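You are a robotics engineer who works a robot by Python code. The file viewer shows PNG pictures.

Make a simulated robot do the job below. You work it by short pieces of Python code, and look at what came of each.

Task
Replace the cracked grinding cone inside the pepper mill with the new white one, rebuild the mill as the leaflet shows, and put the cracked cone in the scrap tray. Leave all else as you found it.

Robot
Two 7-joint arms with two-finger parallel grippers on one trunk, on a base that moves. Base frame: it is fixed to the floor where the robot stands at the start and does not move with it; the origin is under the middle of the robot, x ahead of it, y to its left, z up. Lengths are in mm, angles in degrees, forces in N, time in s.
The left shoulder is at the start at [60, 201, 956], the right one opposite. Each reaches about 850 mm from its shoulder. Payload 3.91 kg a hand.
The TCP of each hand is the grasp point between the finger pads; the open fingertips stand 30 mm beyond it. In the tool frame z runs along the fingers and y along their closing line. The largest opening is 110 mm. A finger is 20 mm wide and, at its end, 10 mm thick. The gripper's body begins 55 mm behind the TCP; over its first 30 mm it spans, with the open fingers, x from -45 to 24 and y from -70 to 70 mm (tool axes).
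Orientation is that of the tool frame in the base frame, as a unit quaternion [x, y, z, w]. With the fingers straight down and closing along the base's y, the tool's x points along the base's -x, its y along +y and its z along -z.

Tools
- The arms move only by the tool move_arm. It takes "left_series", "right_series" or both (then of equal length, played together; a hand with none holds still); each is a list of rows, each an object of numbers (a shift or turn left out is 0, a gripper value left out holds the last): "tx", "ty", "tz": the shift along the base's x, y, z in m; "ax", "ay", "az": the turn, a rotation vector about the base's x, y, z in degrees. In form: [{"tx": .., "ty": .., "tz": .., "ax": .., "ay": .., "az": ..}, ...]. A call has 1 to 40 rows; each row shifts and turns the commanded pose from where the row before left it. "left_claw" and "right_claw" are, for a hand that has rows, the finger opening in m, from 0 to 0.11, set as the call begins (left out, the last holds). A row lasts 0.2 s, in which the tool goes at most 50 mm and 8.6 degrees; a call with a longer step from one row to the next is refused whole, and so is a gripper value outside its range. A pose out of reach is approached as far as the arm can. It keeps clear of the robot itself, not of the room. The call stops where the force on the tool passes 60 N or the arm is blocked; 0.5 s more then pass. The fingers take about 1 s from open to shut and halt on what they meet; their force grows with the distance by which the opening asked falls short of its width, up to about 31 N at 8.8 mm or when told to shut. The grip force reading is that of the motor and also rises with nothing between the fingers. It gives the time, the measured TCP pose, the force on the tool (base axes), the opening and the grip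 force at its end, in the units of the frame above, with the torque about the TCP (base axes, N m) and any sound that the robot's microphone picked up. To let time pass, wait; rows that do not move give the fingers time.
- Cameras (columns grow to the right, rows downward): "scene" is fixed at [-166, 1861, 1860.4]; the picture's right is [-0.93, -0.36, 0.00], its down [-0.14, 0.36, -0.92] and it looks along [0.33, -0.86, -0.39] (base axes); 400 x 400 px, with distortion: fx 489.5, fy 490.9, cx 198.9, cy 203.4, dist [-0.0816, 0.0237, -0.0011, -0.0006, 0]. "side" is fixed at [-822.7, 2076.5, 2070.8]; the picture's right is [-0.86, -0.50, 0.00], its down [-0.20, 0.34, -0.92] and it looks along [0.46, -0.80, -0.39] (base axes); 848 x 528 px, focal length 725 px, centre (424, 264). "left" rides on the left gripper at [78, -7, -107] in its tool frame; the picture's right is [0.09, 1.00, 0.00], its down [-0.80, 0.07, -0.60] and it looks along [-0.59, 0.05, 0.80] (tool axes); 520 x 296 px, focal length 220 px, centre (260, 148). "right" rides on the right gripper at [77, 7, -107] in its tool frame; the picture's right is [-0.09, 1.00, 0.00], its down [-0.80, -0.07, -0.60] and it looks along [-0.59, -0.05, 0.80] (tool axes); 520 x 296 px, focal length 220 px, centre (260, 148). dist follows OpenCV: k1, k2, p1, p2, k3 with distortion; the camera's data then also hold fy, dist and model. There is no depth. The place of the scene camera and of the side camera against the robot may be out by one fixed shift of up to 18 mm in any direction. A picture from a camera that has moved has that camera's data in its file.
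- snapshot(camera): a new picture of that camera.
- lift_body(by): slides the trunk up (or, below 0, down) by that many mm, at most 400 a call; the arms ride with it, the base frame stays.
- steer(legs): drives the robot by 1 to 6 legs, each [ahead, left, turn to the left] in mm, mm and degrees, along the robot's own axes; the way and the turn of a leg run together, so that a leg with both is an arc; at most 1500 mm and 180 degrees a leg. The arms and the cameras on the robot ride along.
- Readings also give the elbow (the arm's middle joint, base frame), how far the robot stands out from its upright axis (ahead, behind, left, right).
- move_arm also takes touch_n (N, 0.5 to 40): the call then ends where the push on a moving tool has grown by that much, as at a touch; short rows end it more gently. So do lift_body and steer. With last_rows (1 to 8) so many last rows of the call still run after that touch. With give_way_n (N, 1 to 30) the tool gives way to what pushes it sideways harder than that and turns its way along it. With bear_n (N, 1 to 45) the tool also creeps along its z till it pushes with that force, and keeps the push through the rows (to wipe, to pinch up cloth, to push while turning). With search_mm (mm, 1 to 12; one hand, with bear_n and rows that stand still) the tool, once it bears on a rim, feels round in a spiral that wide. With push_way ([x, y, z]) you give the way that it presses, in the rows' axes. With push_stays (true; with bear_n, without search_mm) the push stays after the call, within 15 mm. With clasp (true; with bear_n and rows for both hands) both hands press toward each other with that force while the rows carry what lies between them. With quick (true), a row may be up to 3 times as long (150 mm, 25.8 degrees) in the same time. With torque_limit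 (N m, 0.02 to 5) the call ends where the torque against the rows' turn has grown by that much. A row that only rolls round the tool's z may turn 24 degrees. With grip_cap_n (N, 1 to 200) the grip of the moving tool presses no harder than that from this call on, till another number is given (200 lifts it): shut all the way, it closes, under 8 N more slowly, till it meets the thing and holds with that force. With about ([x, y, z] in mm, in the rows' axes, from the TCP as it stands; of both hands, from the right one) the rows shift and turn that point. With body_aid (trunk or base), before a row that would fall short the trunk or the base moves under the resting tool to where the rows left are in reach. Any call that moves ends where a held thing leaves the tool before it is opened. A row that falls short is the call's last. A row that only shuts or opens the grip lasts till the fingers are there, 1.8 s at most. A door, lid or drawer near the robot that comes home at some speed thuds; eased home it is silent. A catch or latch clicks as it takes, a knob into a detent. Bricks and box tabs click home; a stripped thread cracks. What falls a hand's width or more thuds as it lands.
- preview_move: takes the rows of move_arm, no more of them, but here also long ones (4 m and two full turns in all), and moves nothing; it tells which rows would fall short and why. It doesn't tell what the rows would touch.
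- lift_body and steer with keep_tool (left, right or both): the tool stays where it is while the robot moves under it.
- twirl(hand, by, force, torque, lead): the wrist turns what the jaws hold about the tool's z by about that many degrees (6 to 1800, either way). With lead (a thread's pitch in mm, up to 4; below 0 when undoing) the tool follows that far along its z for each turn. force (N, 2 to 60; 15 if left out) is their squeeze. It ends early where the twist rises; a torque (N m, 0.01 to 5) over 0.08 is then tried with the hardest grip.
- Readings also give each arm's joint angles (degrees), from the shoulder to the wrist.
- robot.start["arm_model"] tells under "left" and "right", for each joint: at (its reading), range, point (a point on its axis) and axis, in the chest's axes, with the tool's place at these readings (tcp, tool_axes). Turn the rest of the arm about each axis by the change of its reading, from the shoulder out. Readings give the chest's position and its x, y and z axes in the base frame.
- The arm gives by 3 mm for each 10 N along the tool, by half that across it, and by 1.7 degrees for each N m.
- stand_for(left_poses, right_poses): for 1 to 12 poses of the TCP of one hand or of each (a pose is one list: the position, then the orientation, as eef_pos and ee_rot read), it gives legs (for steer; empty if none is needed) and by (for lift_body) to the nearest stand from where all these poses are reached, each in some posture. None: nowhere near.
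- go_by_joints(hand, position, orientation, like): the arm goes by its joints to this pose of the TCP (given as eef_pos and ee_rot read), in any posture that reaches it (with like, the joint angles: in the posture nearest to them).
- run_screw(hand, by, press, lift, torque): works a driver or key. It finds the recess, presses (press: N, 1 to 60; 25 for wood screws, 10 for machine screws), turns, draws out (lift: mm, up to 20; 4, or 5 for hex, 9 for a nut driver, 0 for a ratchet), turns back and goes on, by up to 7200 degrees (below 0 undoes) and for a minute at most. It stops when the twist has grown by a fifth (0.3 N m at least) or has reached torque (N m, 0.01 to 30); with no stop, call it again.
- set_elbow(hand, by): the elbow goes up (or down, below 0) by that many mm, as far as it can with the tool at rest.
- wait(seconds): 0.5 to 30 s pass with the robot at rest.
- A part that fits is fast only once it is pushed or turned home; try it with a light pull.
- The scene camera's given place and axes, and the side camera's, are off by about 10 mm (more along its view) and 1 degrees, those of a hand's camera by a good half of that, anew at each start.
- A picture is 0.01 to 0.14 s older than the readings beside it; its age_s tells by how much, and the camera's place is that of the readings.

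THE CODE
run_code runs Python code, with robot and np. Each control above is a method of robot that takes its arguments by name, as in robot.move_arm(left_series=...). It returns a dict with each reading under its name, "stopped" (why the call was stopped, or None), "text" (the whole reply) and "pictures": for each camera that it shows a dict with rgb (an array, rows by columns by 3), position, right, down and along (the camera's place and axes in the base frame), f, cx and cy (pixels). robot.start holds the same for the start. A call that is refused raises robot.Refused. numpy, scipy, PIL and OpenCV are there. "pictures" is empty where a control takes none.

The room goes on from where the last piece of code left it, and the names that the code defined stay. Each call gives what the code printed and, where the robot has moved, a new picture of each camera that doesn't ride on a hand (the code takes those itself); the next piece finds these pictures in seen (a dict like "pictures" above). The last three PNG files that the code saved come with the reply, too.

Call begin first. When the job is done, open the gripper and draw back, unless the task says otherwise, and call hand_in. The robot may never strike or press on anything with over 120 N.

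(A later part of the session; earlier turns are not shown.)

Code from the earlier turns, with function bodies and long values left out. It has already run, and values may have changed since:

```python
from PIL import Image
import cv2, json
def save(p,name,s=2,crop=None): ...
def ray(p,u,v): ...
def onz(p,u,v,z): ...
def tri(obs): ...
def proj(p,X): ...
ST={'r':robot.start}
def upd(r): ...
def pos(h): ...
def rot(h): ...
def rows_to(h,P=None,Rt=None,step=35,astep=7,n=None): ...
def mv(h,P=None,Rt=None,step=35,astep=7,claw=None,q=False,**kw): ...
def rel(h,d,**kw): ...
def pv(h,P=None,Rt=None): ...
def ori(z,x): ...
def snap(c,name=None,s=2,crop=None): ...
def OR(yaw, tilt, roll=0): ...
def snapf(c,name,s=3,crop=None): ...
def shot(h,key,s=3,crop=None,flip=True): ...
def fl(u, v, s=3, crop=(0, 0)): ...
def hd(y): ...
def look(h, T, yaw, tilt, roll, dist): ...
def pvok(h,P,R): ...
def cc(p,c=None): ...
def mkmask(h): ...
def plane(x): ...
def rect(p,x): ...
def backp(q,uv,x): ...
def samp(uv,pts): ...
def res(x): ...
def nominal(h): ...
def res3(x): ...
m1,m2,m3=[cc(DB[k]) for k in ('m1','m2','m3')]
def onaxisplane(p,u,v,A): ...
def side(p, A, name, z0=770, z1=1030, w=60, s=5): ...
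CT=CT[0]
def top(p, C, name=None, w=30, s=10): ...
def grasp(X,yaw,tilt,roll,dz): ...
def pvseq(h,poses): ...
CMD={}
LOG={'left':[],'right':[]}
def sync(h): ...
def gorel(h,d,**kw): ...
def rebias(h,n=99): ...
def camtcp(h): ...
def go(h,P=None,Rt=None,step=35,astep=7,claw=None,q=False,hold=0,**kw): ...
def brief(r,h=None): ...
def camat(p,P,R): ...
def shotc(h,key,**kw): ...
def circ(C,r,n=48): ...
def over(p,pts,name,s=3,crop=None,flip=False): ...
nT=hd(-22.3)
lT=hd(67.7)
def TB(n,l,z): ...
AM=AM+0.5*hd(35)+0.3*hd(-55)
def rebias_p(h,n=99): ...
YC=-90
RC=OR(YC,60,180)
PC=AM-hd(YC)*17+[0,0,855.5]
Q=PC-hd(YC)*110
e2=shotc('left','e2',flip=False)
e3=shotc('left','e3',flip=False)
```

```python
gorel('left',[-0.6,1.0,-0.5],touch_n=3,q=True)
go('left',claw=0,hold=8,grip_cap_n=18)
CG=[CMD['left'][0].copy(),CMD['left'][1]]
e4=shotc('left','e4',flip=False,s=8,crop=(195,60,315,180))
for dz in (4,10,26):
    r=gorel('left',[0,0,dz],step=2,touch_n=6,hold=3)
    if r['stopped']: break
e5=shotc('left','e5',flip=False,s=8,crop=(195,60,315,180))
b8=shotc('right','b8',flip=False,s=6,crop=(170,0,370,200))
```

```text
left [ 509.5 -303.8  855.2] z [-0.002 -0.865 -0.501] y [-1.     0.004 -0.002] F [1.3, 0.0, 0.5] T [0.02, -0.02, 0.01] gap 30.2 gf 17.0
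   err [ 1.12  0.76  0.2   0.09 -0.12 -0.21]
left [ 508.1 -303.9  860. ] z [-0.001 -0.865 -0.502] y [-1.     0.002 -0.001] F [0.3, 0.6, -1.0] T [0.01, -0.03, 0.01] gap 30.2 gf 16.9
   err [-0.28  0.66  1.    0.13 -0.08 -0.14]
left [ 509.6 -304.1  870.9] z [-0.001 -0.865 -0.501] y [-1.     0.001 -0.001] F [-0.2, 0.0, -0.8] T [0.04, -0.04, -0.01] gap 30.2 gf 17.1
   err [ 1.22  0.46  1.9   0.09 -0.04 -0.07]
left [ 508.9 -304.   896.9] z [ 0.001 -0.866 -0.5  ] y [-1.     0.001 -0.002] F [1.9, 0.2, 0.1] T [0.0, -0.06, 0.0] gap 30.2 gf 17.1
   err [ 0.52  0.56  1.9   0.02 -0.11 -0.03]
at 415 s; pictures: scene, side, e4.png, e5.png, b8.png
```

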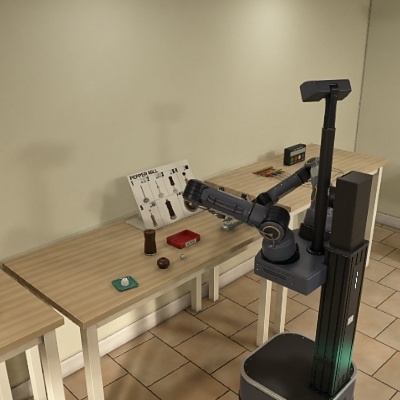

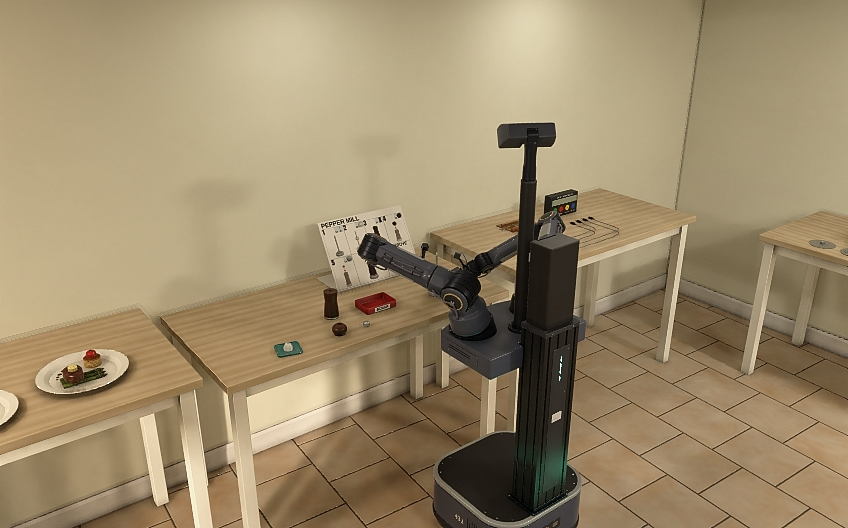

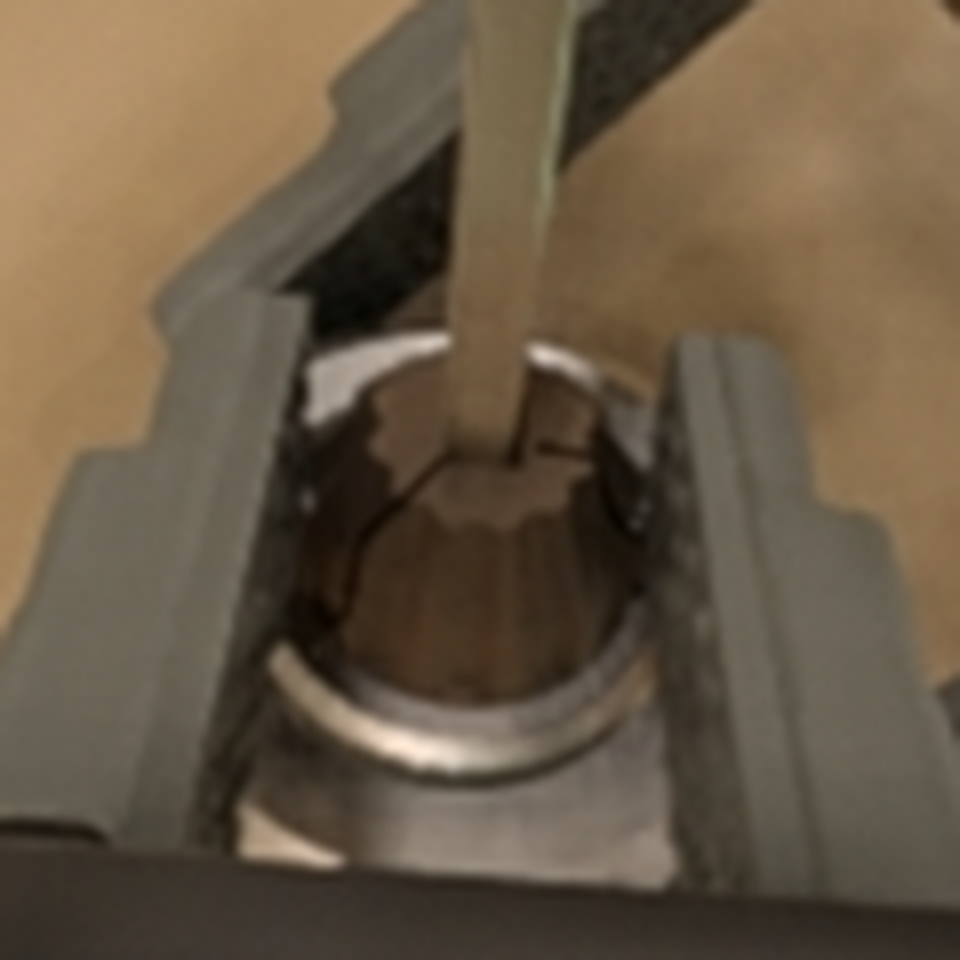

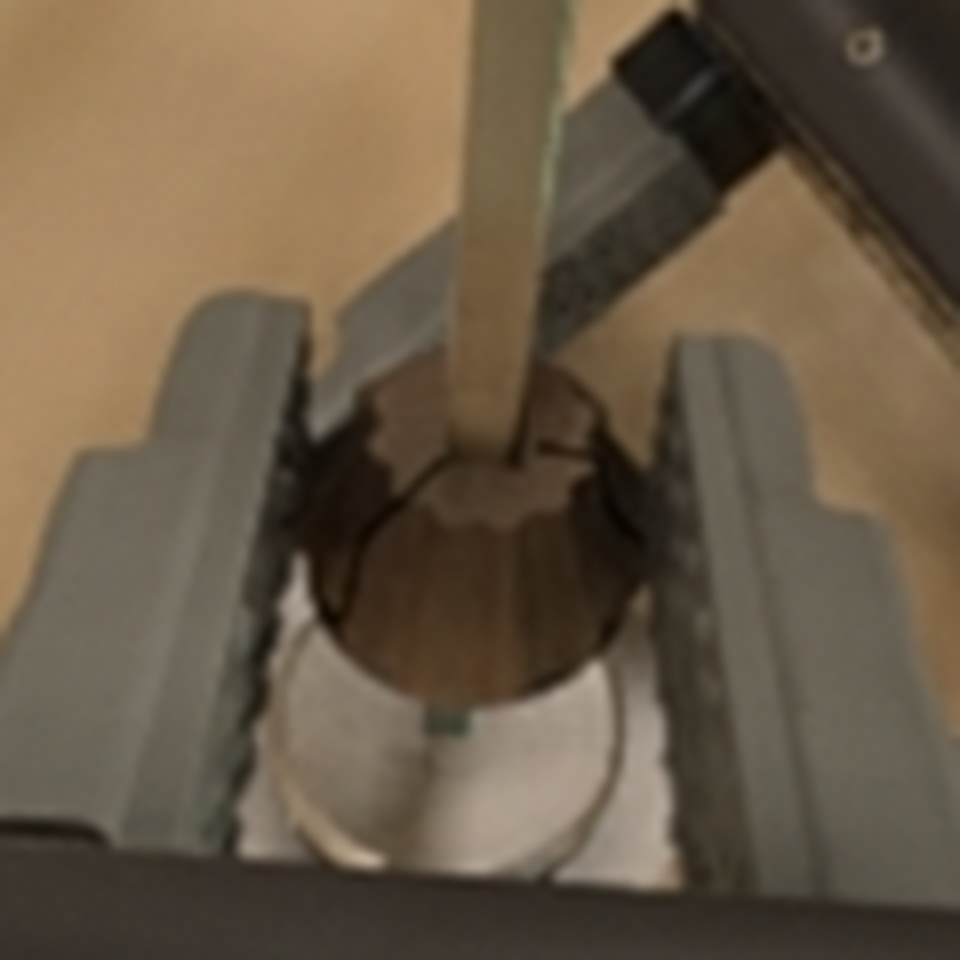

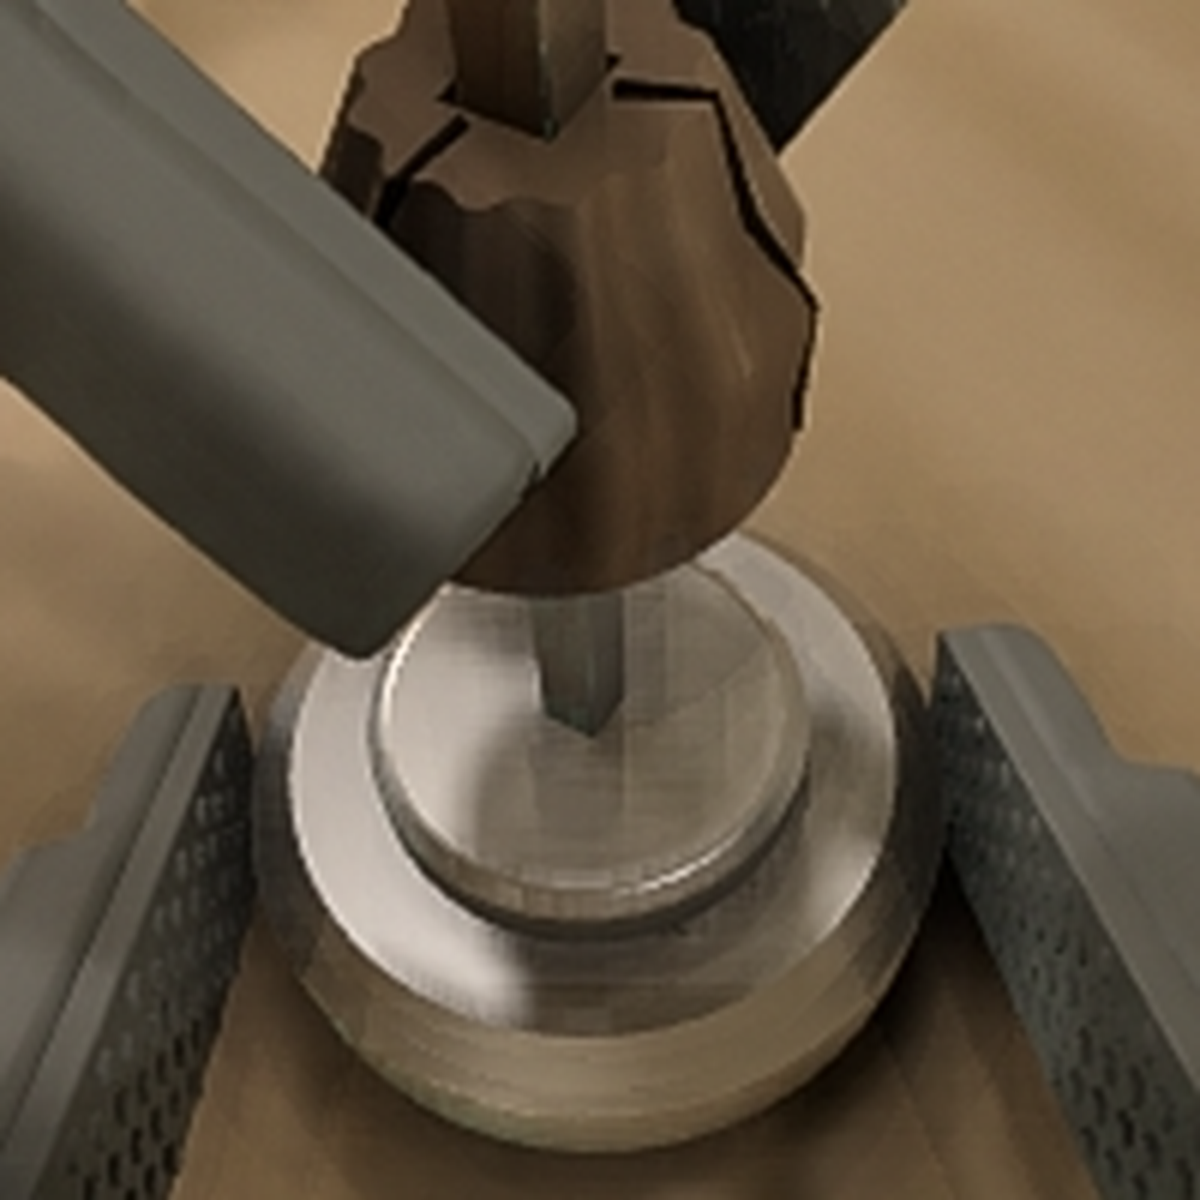

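```python
ims=[];REF={}
for z in (935,970,982,1000,1025):
    r=go('left',[CG[0][0],CG[0][1],z],step=2.5,touch_n=6,hold=3)
    if r['stopped']: break
    REF[z]=shotc('left','e6',flip=False,s=8,crop=(215,80,295,160)); ims.append(np.array(Image.open('e6.png')))
Image.fromarray(np.hstack(ims[-4:])).resize((1600,400)).save('e7.png')
```

```text
left [ 509.5 -304.4  936.3] z [-0.001 -0.865 -0.501] y [-1.     0.001 -0.001] F [0.5, 0.4, -0.2] T [0.0, 0.03, -0.04] gap 30.2 gf 17.0
   err [ 1.12  0.16  1.3   0.09 -0.04 -0.07]
left [ 509.3 -304.6  971.1] z [ 0.002 -0.865 -0.501] y [-1.    -0.    -0.003] F [1.3, 0.4, -1.3] T [0.05, -0.02, -0.01] gap 30.2 gf 17.5
   err [ 0.92 -0.04  1.1   0.09 -0.18  0.01]
left [ 508.  -304.2  982.6] z [-0.003 -0.866 -0.5  ] y [-1.     0.004 -0.001] F [0.7, 1.6, -0.3] T [0.0, -0.02, 0.0] gap 30.2 gf 17.1
   err [-0.38  0.36  0.6   0.02 -0.05 -0.25]
left [ 509.7 -305.9 1000. ] z [-0.003 -0.866 -0.5  ] y [-1.     0.004 -0.001] F [0.0, 0.0, -0.5] T [-0.02, -0.01, 0.02] gap 30.2 gf 17.5
   err [ 1.32 -1.34  0.    0.02 -0.05 -0.25]
left [ 510.2 -305.1 1025.9] z [-0.003 -0.866 -0.5  ] y [-1.     0.004 -0.001] F [-0.9, -0.4, -0.3] T [-0.02, 0.01, 0.02] gap 30.2 gf 17.7
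   err [ 1.82 -0.54  0.9   0.02 -0.05 -0.25]
at 429 s; pictures: scene, side, e6.png, e7.png
```

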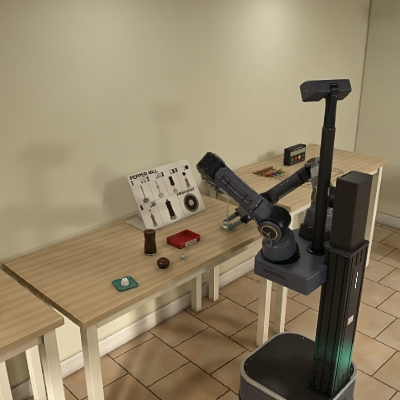

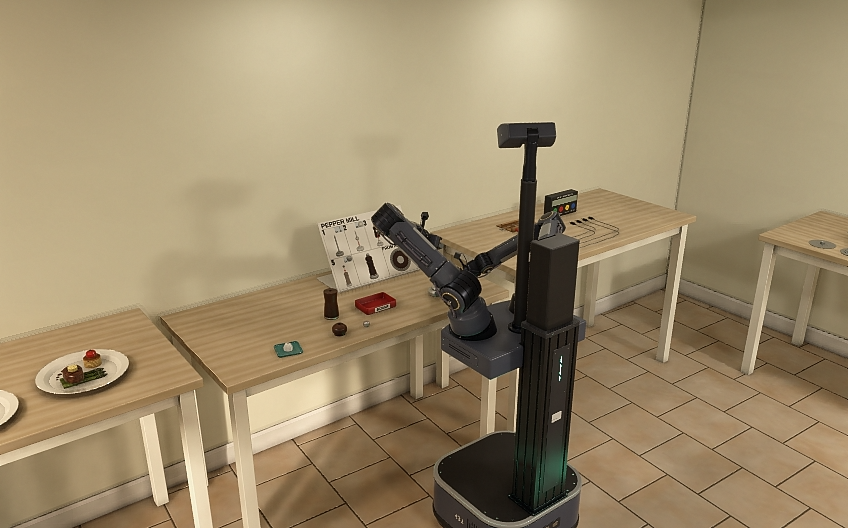

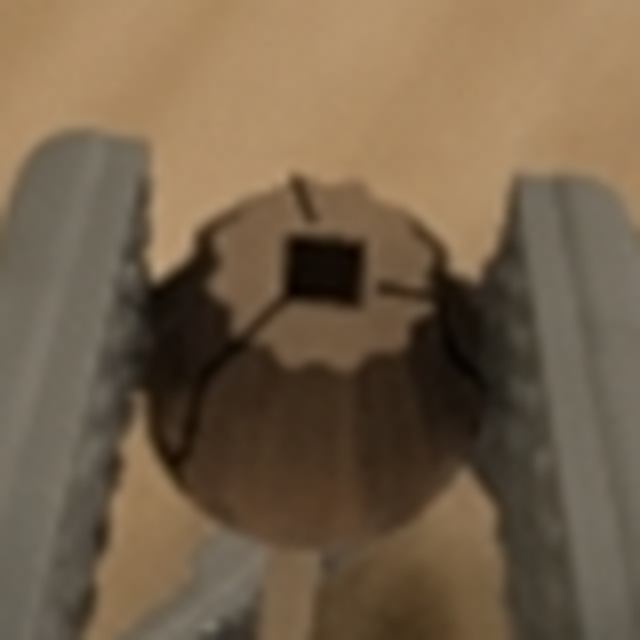

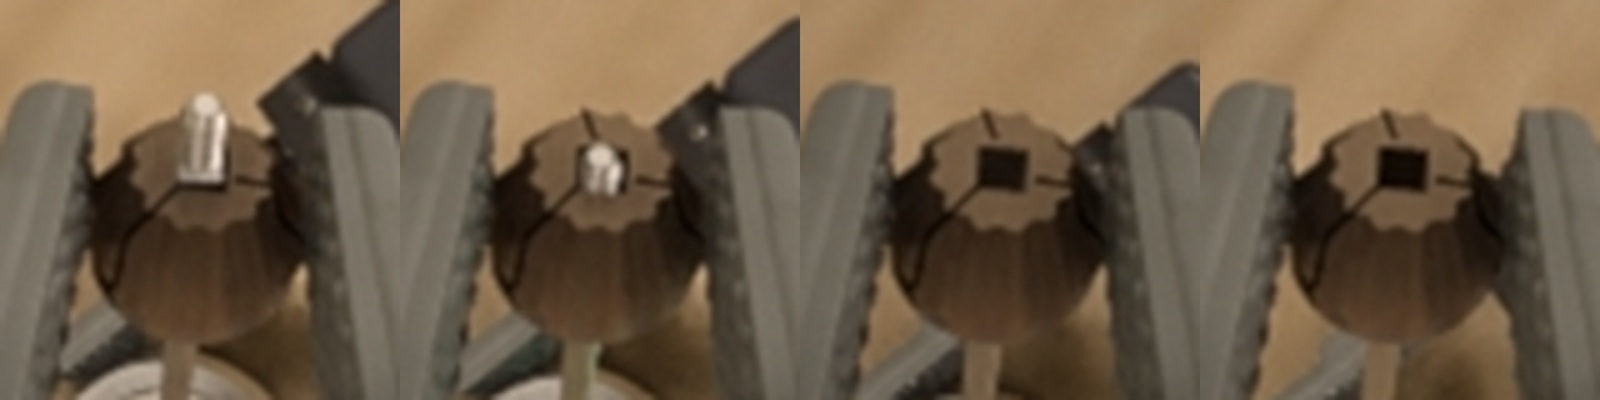

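```python
go('left',[540,-200,1030],OR(-70,60,180),q=True)
go('left',[590,-60,1000],OR(-45,60,180),q=True)
go('left',[575,-50,930],OR(-25,60,180),hold=2)
print(ST['r']['left_joint angles'],ST['r']['left_elbow'])
t1=shotc('left','t1',flip=False)
```

```text
left [575.8 -49.6 929.1] z [ 0.787 -0.367 -0.496] y [-0.423 -0.906 -0.002] F [0.3, 0.1, -0.2] T [0.01, 0.01, 0.0] gap 30.2 gf 17.5
   err [ 0.8   0.4  -0.9  -0.01 -0.27 -0.05]
[52.4, 48.7, 55.6, 135.2, 21.0, -56.7, 110.3] [418.4, 291.7, 1195.2]
at 433 s; pictures: scene, side, t1.png
```

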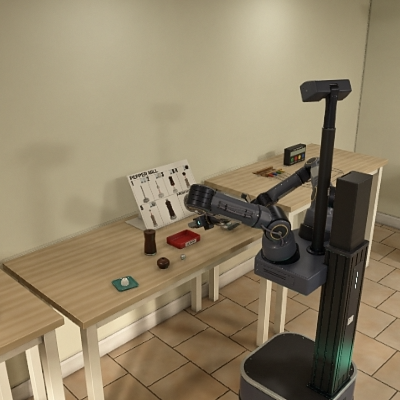

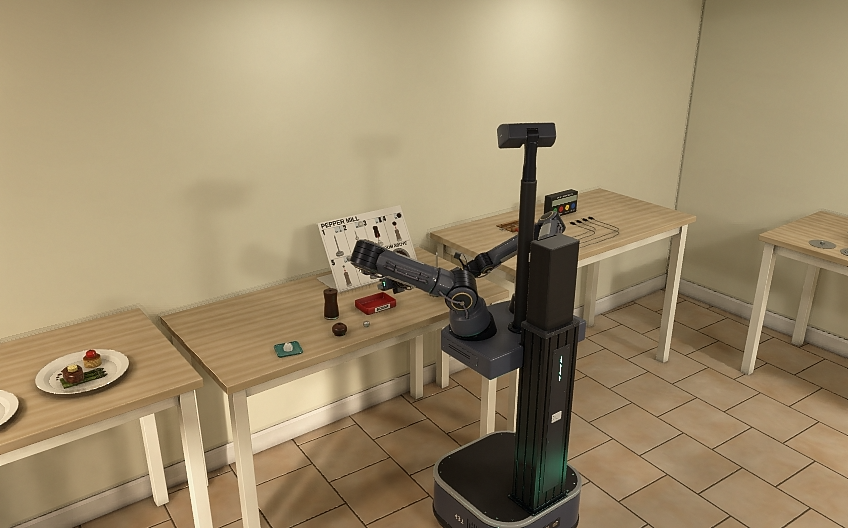

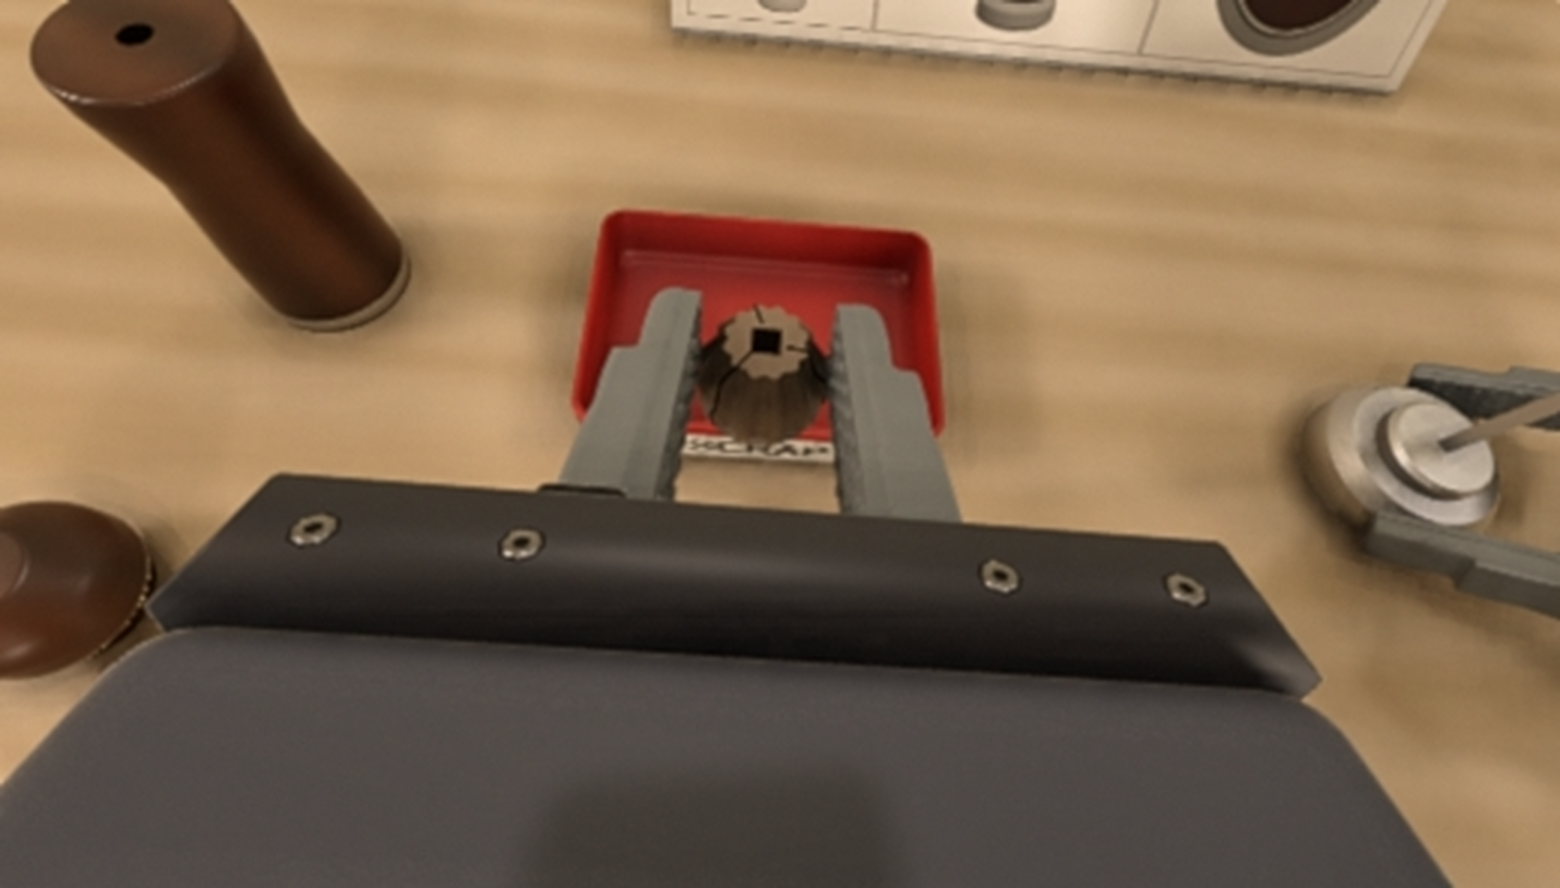

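```python
for a,b in [((612,213),(497,552)),((925,235),(594,567)),((575,408),(351,590)),((942,428),(472,627))]:
    X=tri([(t1,a[0]/3,a[1]/3),(m1,*fl(*b))]); print(X,round(X[0]@nT,1),round(X[0]@lT,1))
for uv in [(765,221),(765,428),(590,300),(935,320)]:
    X=onz(t1,uv[0]/3,uv[1]/3,828); print(X.round(1),round(X@nT,1),round(X@lT,1))
print(onz(t1,765/3,461/3,800.5)@nT)
```

```text
(array([739.4, -50.5, 818.2]), [3.8, 3.8]) 703.3 233.8
(array([ 669.7, -167.8,  832. ]), [0.6, 0.6]) 683.3 98.9
(array([640.7,  -7.2, 828.4]), [1.6, 1.6]) 595.5 236.5
(array([ 584.9, -131.5,  828.5]), [3.2, 3.2]) 591.1 100.3
[ 702.  -107.2  828. ] 690.2 167.2
[610.8 -71.  828. ] 592.0 166.1
[686.5 -26.2 828. ] 645.1 236.3
[ 632.1 -154.7  828. ] 643.6 96.7
589.8053753636848
at 433 s; pictures: none, as the robot has not moved
```

```python
RT=OR(-22.3,60,180)
TP=TB(654-17,166,803+25.5)
go('left',TP+[0,0,60],RT,q=True)
go('left',TP+[0,0,35],q=True)
r=go('left',TP+[0,0,10],step=3,touch_n=3)
if not r['stopped']: r=go('left',TP+[0,0,-5],step=1,touch_n=2.5)
t2=shotc('left','t2',flip=False)
```

```text
left [654.2 -88.7 838.3] z [ 0.802 -0.327 -0.5  ] y [-0.38  -0.925 -0.005] F [-0.2, 0.0, -0.3] T [0.02, 0.0, 0.01] gap 30.2 gf 17.4
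   err [ 1.85 -0.57 -0.2   0.23 -0.13 -0.06]
left [652.3 -87.8 829.6] z [ 0.802 -0.327 -0.5  ] y [-0.38  -0.925 -0.005] F [0.4, -0.4, 0.3] T [0.0, 0.02, 0.03] gap 30.2 gf 17.3
  > stopped in row 11 (left hand): the force on the tool changed by as much as was asked; the commanded pose now lies on the row's line, as far along as the tool got
at 440 s; pictures: scene, side, t2.png
```

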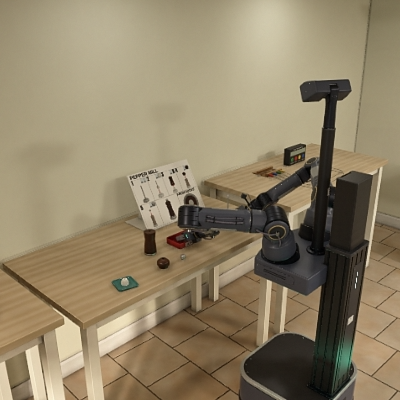

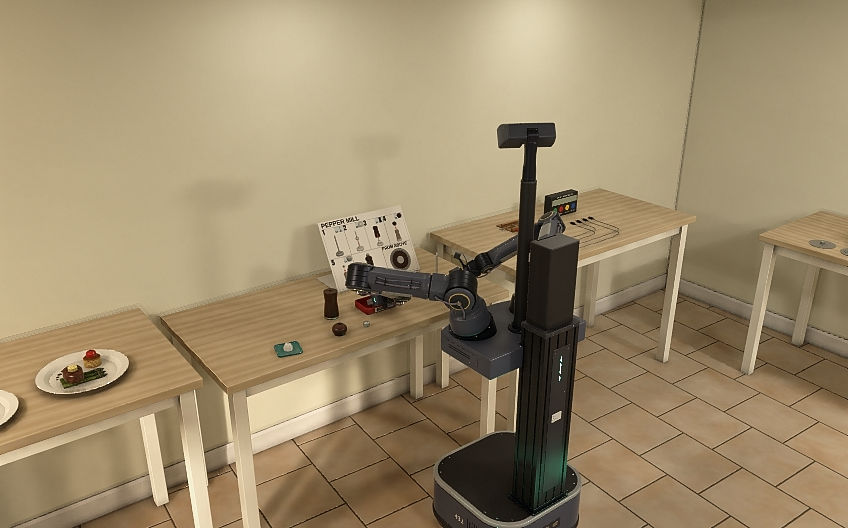

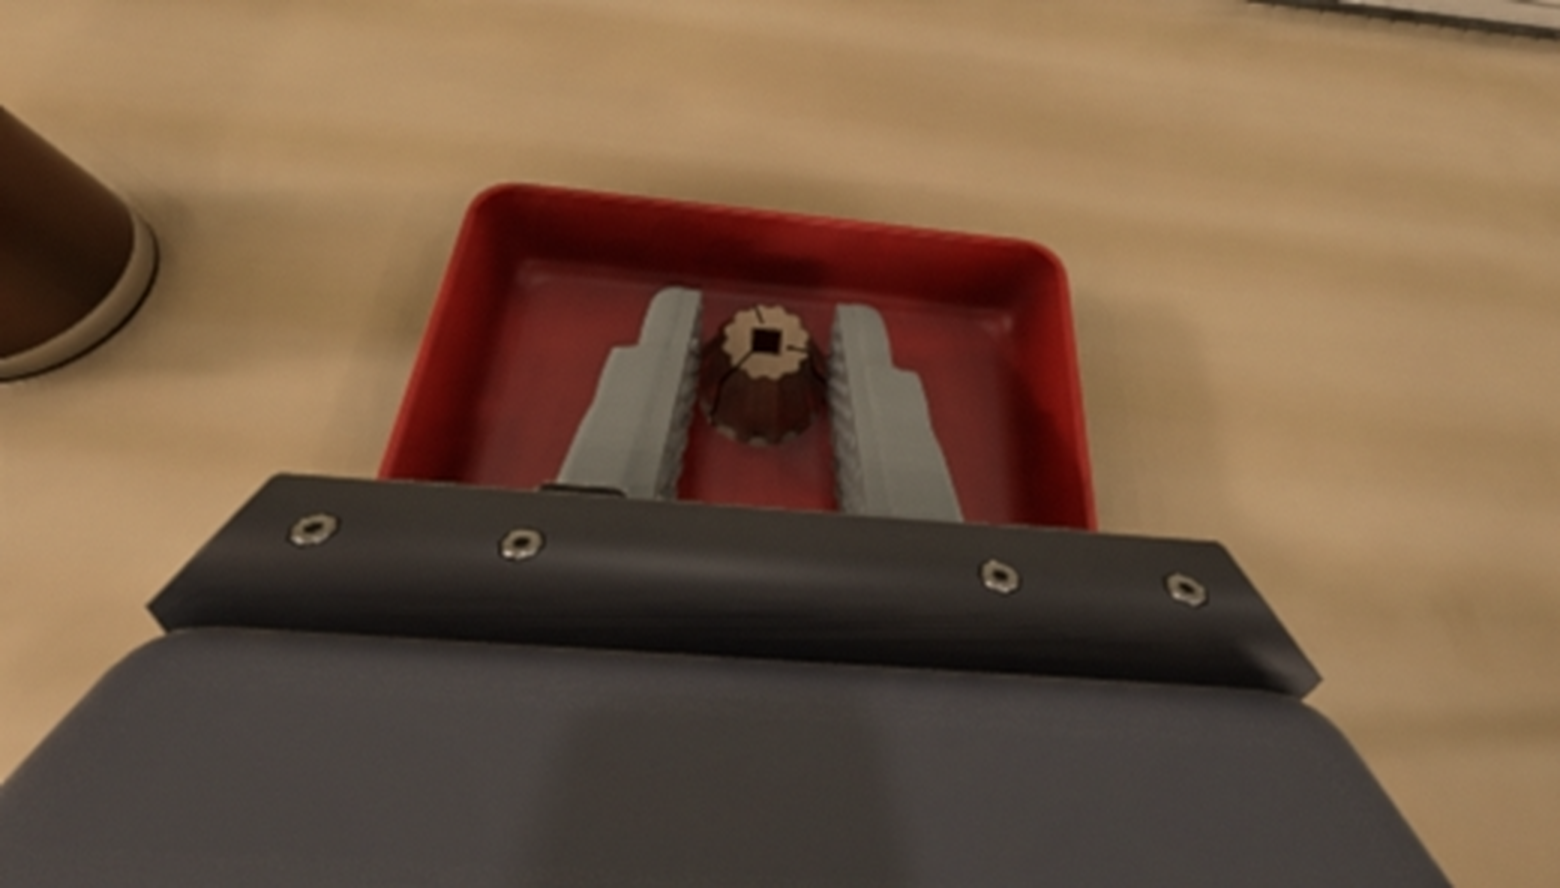

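```python
go('left',claw=52,hold=5,q=True)
gorel('left',[0,0,50],step=8,q=True)
t3=shotc('left','t3',flip=False,s=2)
go('left',TB(590,166,1010),q=True)
YN=-39.5;RN=OR(YN,60,180)
CNA=np.array([CT[0],CT[1],0])
PN=CNA-hd(YN)*17+[0,0,803.5+25.5]
pvseq('left',[(PN+[0,0,180],RN),(PN,RN)])
go('left',PN-hd(YN)*30+[0,0,180],RN,q=True)
LOG['left']=LOG['left'][-1:]
for z,y in [(140,-5),(110,5),(90,-5),(70,5),(50,0)]: go('left',PN+[0,0,z],OR(YN+y,60,180),q=True)
print(np.round(LOG['left'],2)); rebias('left')
print(ST['r']['left_joint angles'],ST['r']['left_elbow'])
go('left',PN+[0,0,30],RN,hold=2)
n1=shotc('left','n1',flip=False)
top(n1,CNA+[0,0,827],'t.png',25,16);
```

```text
every row is in reach
[[-0.63  1.    0.2  -0.11  0.1  -0.01]
 [ 2.02  0.39  1.9   0.07 -0.19  0.07]
 [ 0.62 -1.01  1.   -0.05  0.06 -0.07]
 [-0.78  0.09  1.7  -0.02  0.01  0.12]
 [ 0.02 -0.11  0.9  -0.03 -0.21 -0.01]
 [ 0.72 -0.51  1.2  -0.   -0.05 -0.03]]
bias [ 0.33 -0.03  1.15 -0.02 -0.05  0.01] sd [0.94 0.64 0.56 0.05 0.12 0.06] 6
[91.5, 60.4, 57.8, 63.3, 5.5, 47.5, 84.0] [296.1, 417.8, 1109.0]
left [712.7 370.3 857.7] z [ 0.668 -0.552 -0.499] y [-0.636 -0.772  0.002] F [0.2, 0.2, -0.3] T [-0.01, 0.01, 0.02] gap 51.9 gf 0.1
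   err [ 0.72 -2.21 -1.3  -0.15  0.    0.01]
at 453 s; pictures: scene, side, t3.png, n1.png, t.png
```

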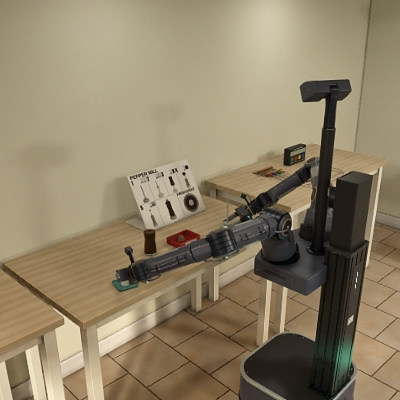

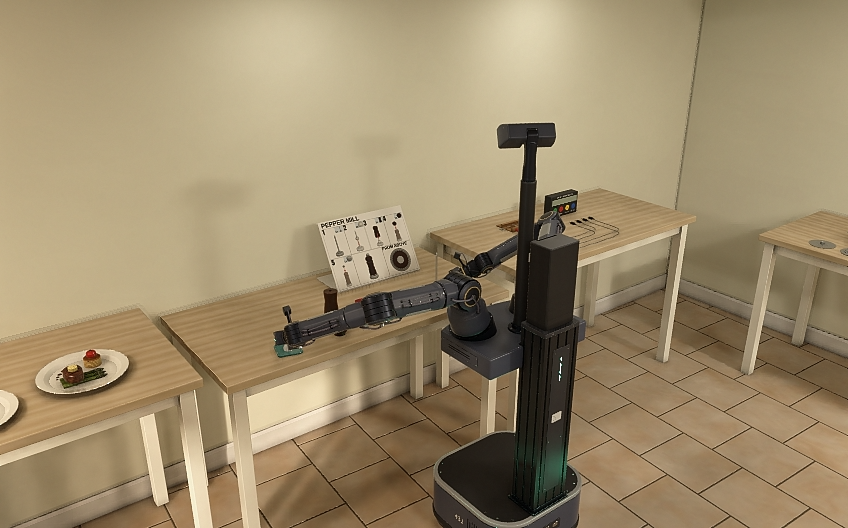

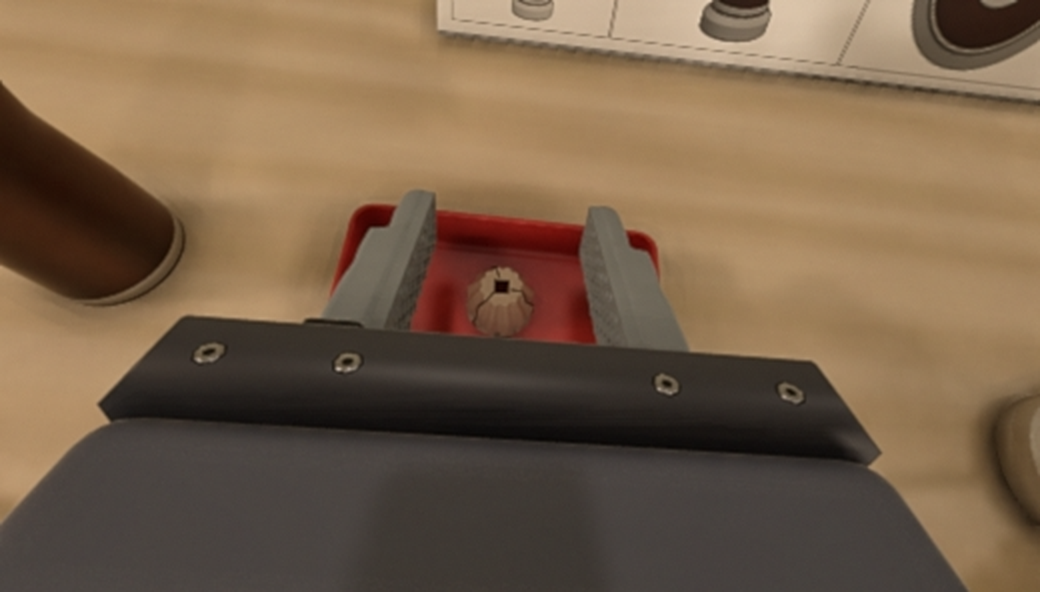

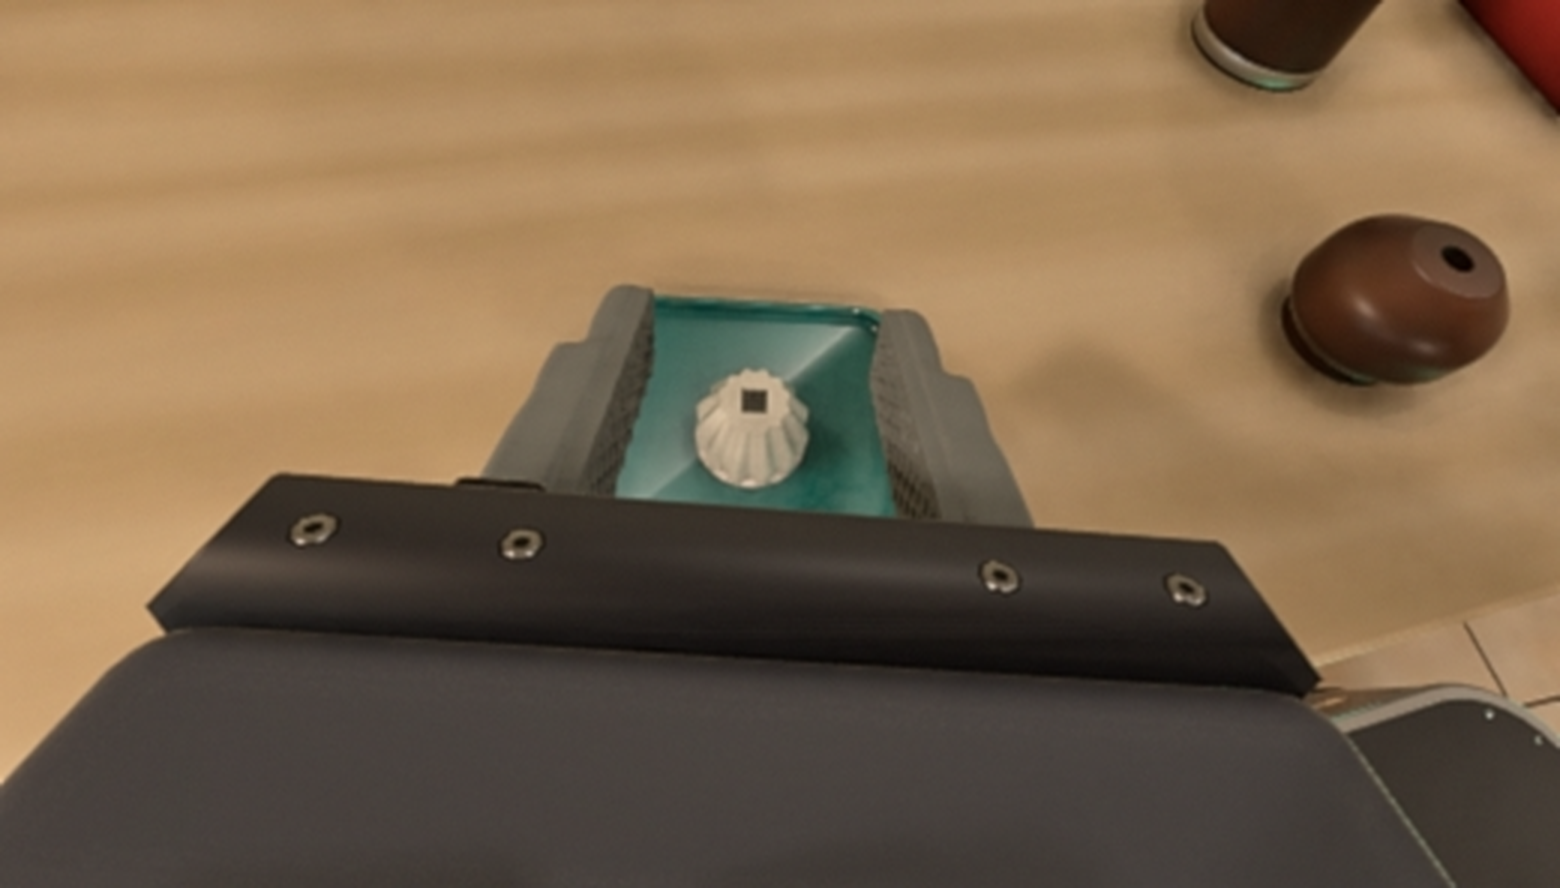

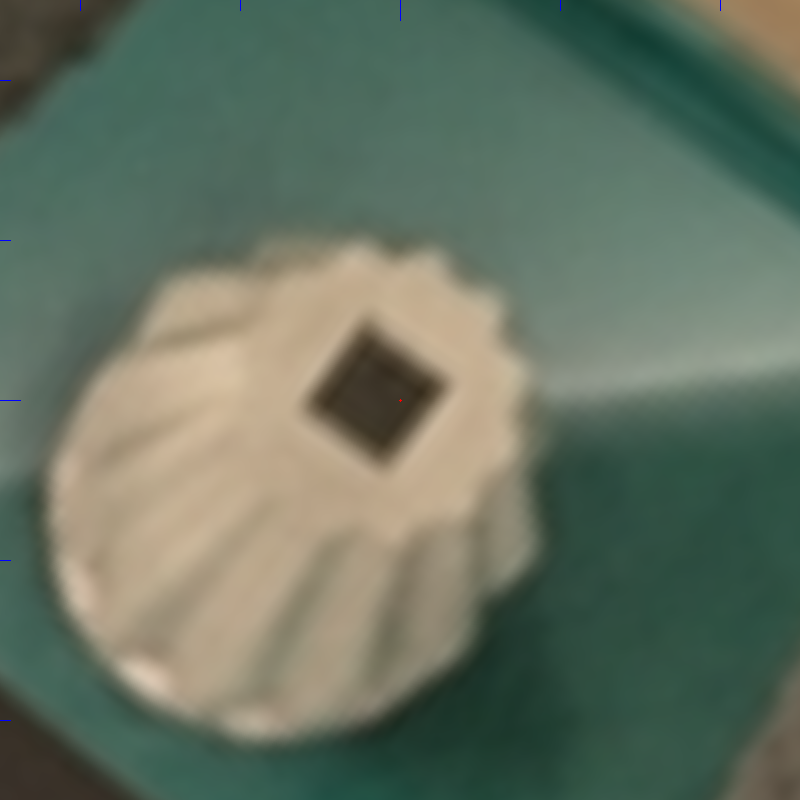

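```python
def hole(p,C,w=8,s=20):
    im=top(p,C,None,w,s); g=cv2.GaussianBlur(im[...,0].astype(np.float32),(0,0),1)
    c=w*s; core=g[c-60:c+60,c-60:c+60]; lo=np.percentile(core,5); hi=np.percentile(g[25:-25,25:-25],80)
    m=(g<(lo+hi)/2).astype(np.uint8); m=cv2.morphologyEx(m,cv2.MORPH_OPEN,np.ones((15,15),np.uint8)) if False else m
    n,lab,st,cen=cv2.connectedComponentsWithStats(m)
    k=min([i for i in range(1,n) if st[i,4]>20*s*s],key=lambda i:np.linalg.norm(cen[i]-c))
    vv,uu=np.nonzero(lab==k); x=-(vv-c)/s;y=-(uu-c)/s
    z=(x-x.mean())+1j*(y-y.mean()); ang=np.degrees(np.angle(-(z**4).sum()))/4
    return np.array(C)+[x.mean(),y.mean(),0],round(ang,1),round(np.sqrt(len(x))/s,2)
print(hole(n1,CNA+[0,1,827]))
for z in (1000,1025):
    X=onz(REF[z],215+325/8,80+270/8,z-2); print(z,hole(REF[z],X))
Image.fromarray(np.hstack([top(REF[1025],X,None,12,20),top(b8,AM+[0,0,830],None,12,20),top(b8,AM+[0,0,893],None,12,20)])).save('t.png')
```

```text
(array([725.4040216 , 363.25677403, 827.        ]), np.float64(-36.7), np.float64(6.35))
1000 (array([ 509.52532268, -319.25209311,  998.        ]), np.float64(0.3), np.float64(6.98))
1025 (array([ 508.49171842, -320.25385705, 1023.        ]), np.float64(-0.2), np.float64(6.35))
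at 453 s; pictures: t.png
```

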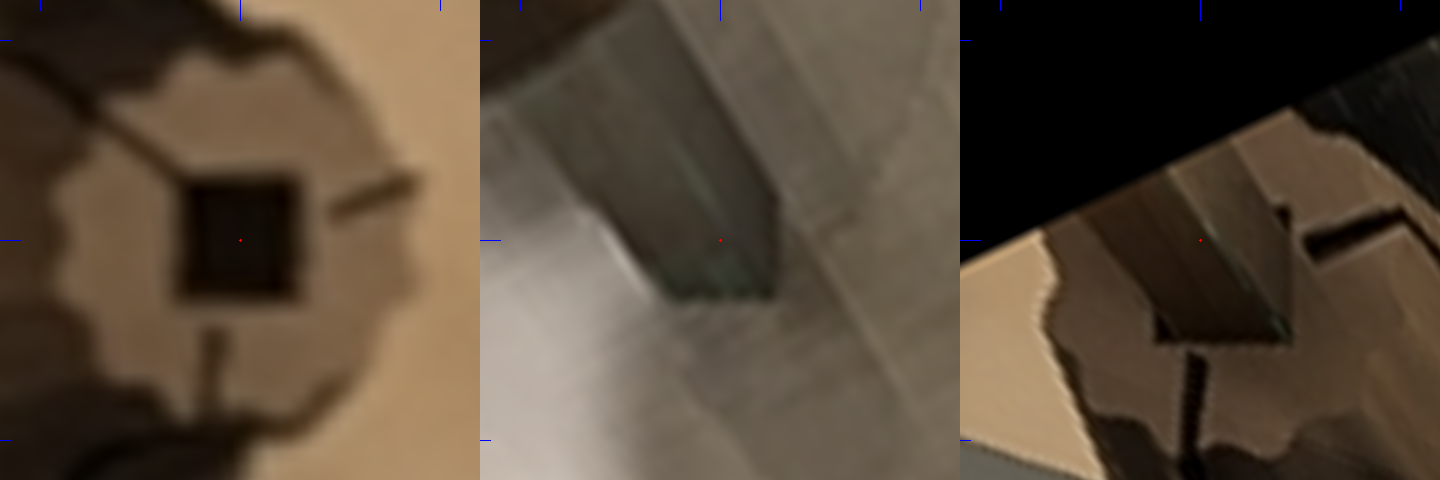

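```python
YN=-37;RN=OR(YN,60,180)
CNA=np.array([725.4,363.2,0])
PN=CNA-hd(YN)*16+[0,0,829]
go('left',PN+[0,0,12],RN,step=5,q=True)
r=go('left',PN+[0,0,-6],step=0.8,touch_n=2)
gorel('left',[0,0,2],hold=2)
n2=shotc('left','n2',flip=False,s=8,crop=(215,80,295,160))
Image.fromarray(np.hstack([np.array(Image.open('e6.png')),np.array(Image.open('n2.png'))])).save('cmp.png')
zt=CMD['left'][0][2]-2
hn=hole(n2,onz(n2,255.6,113.75,zt));print(hn,hn[0]-onz(n2,255.6,113.75,zt))
```

```text
left [712.6 372.7 827.6] z [ 0.689 -0.524 -0.501] y [-0.605 -0.796  0.002] F [1.8, 0.1, 0.8] T [-0.01, -0.04, -0.02] gap 51.9 gf 0.2
  > stopped in row 19 (left hand): the force on the tool changed by as much as was asked; the commanded pose now lies on the row's line, as far along as the tool got
left [713.5 374.6 830. ] z [ 0.687 -0.525 -0.503] y [-0.605 -0.796  0.004] F [-0.4, 1.0, 0.3] T [0.0, 0.01, 0.02] gap 51.9 gf 0.0
   err [ 0.88  1.77  0.4  -0.07  0.29 -0.26]
(array([723.87055634, 361.84383581, 827.6       ]), np.float64(-37.4), np.float64(6.27)) [-1.38421253 -1.472534    0.        ]
at 460 s; pictures: scene, side, n2.png, cmp.png
```

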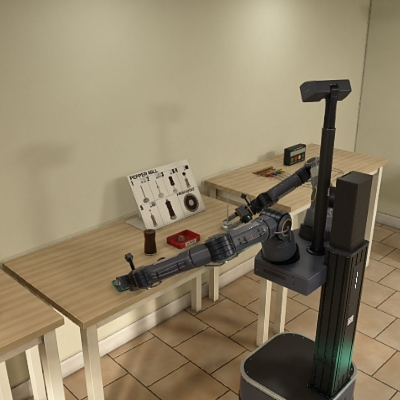

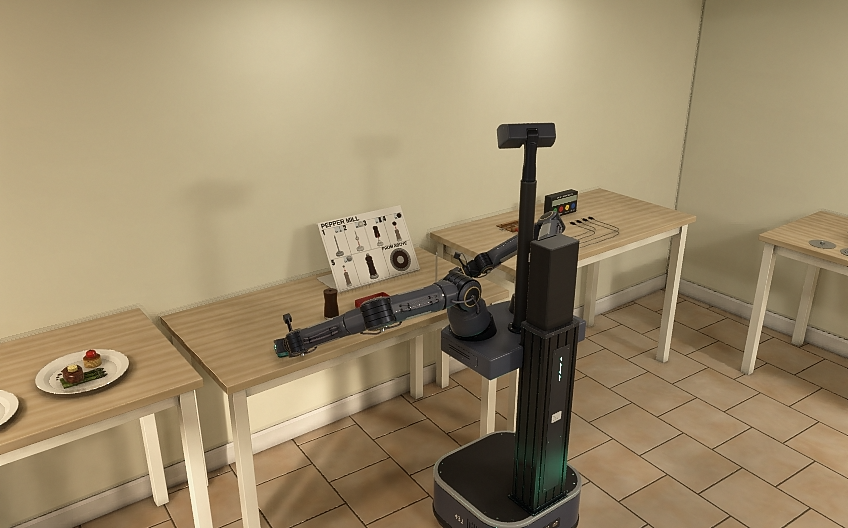

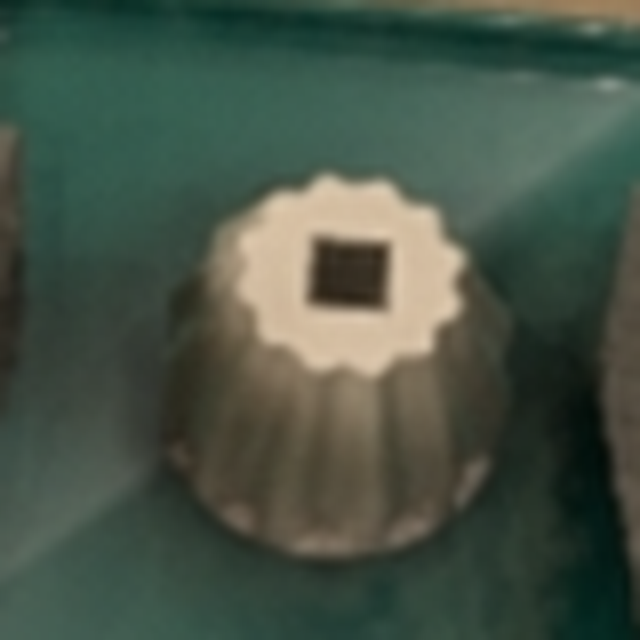

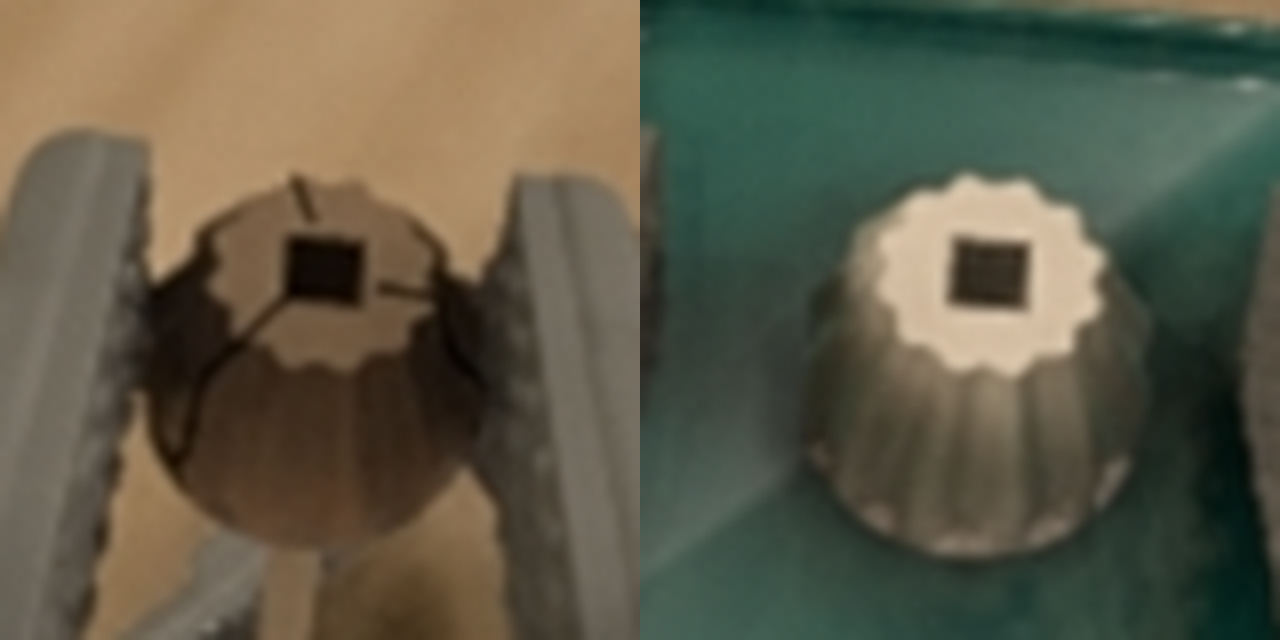

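```python
gorel('left',[-1.4,-1.4,0],hold=2,q=True)
go('left',claw=0,hold=8,grip_cap_n=18)
gorel('left',[0,0,30],step=5,hold=2)
n3=shotc('left','n3',flip=False,s=8,crop=(215,80,295,160))
Image.fromarray(np.hstack([np.array(Image.open('e6.png')),np.array(Image.open('n3.png'))])).save('cmp.png')
zt=CMD['left'][0][2]-2
hn=hole(n3,onz(n3,255.6,113.75,zt));print(hn,hn[0]-onz(n3,255.6,113.75,zt))
```

```text
left [712.2 371.6 829.8] z [ 0.69  -0.523 -0.5  ] y [-0.604 -0.797 -0.001] F [0.0, -0.5, 0.8] T [-0.03, 0.01, 0.02] gap 30.0 gf 17.3
   err [ 0.98  0.17  0.2   0.03 -0.01 -0.14]
left [710.2 373.4 859. ] z [ 0.69  -0.523 -0.5  ] y [-0.604 -0.797 -0.001] F [0.1, 0.4, -0.2] T [-0.01, 0.0, -0.03] gap 30.0 gf 17.5
   err [-1.02  1.97 -0.6   0.03 -0.01 -0.14]
(array([724.46858764, 361.60075773, 857.6       ]), np.float64(-39.3), np.float64(6.17)) [ 0.56046748 -0.3245476   0.        ]
at 465 s; pictures: scene, side, n3.png, cmp.png
```

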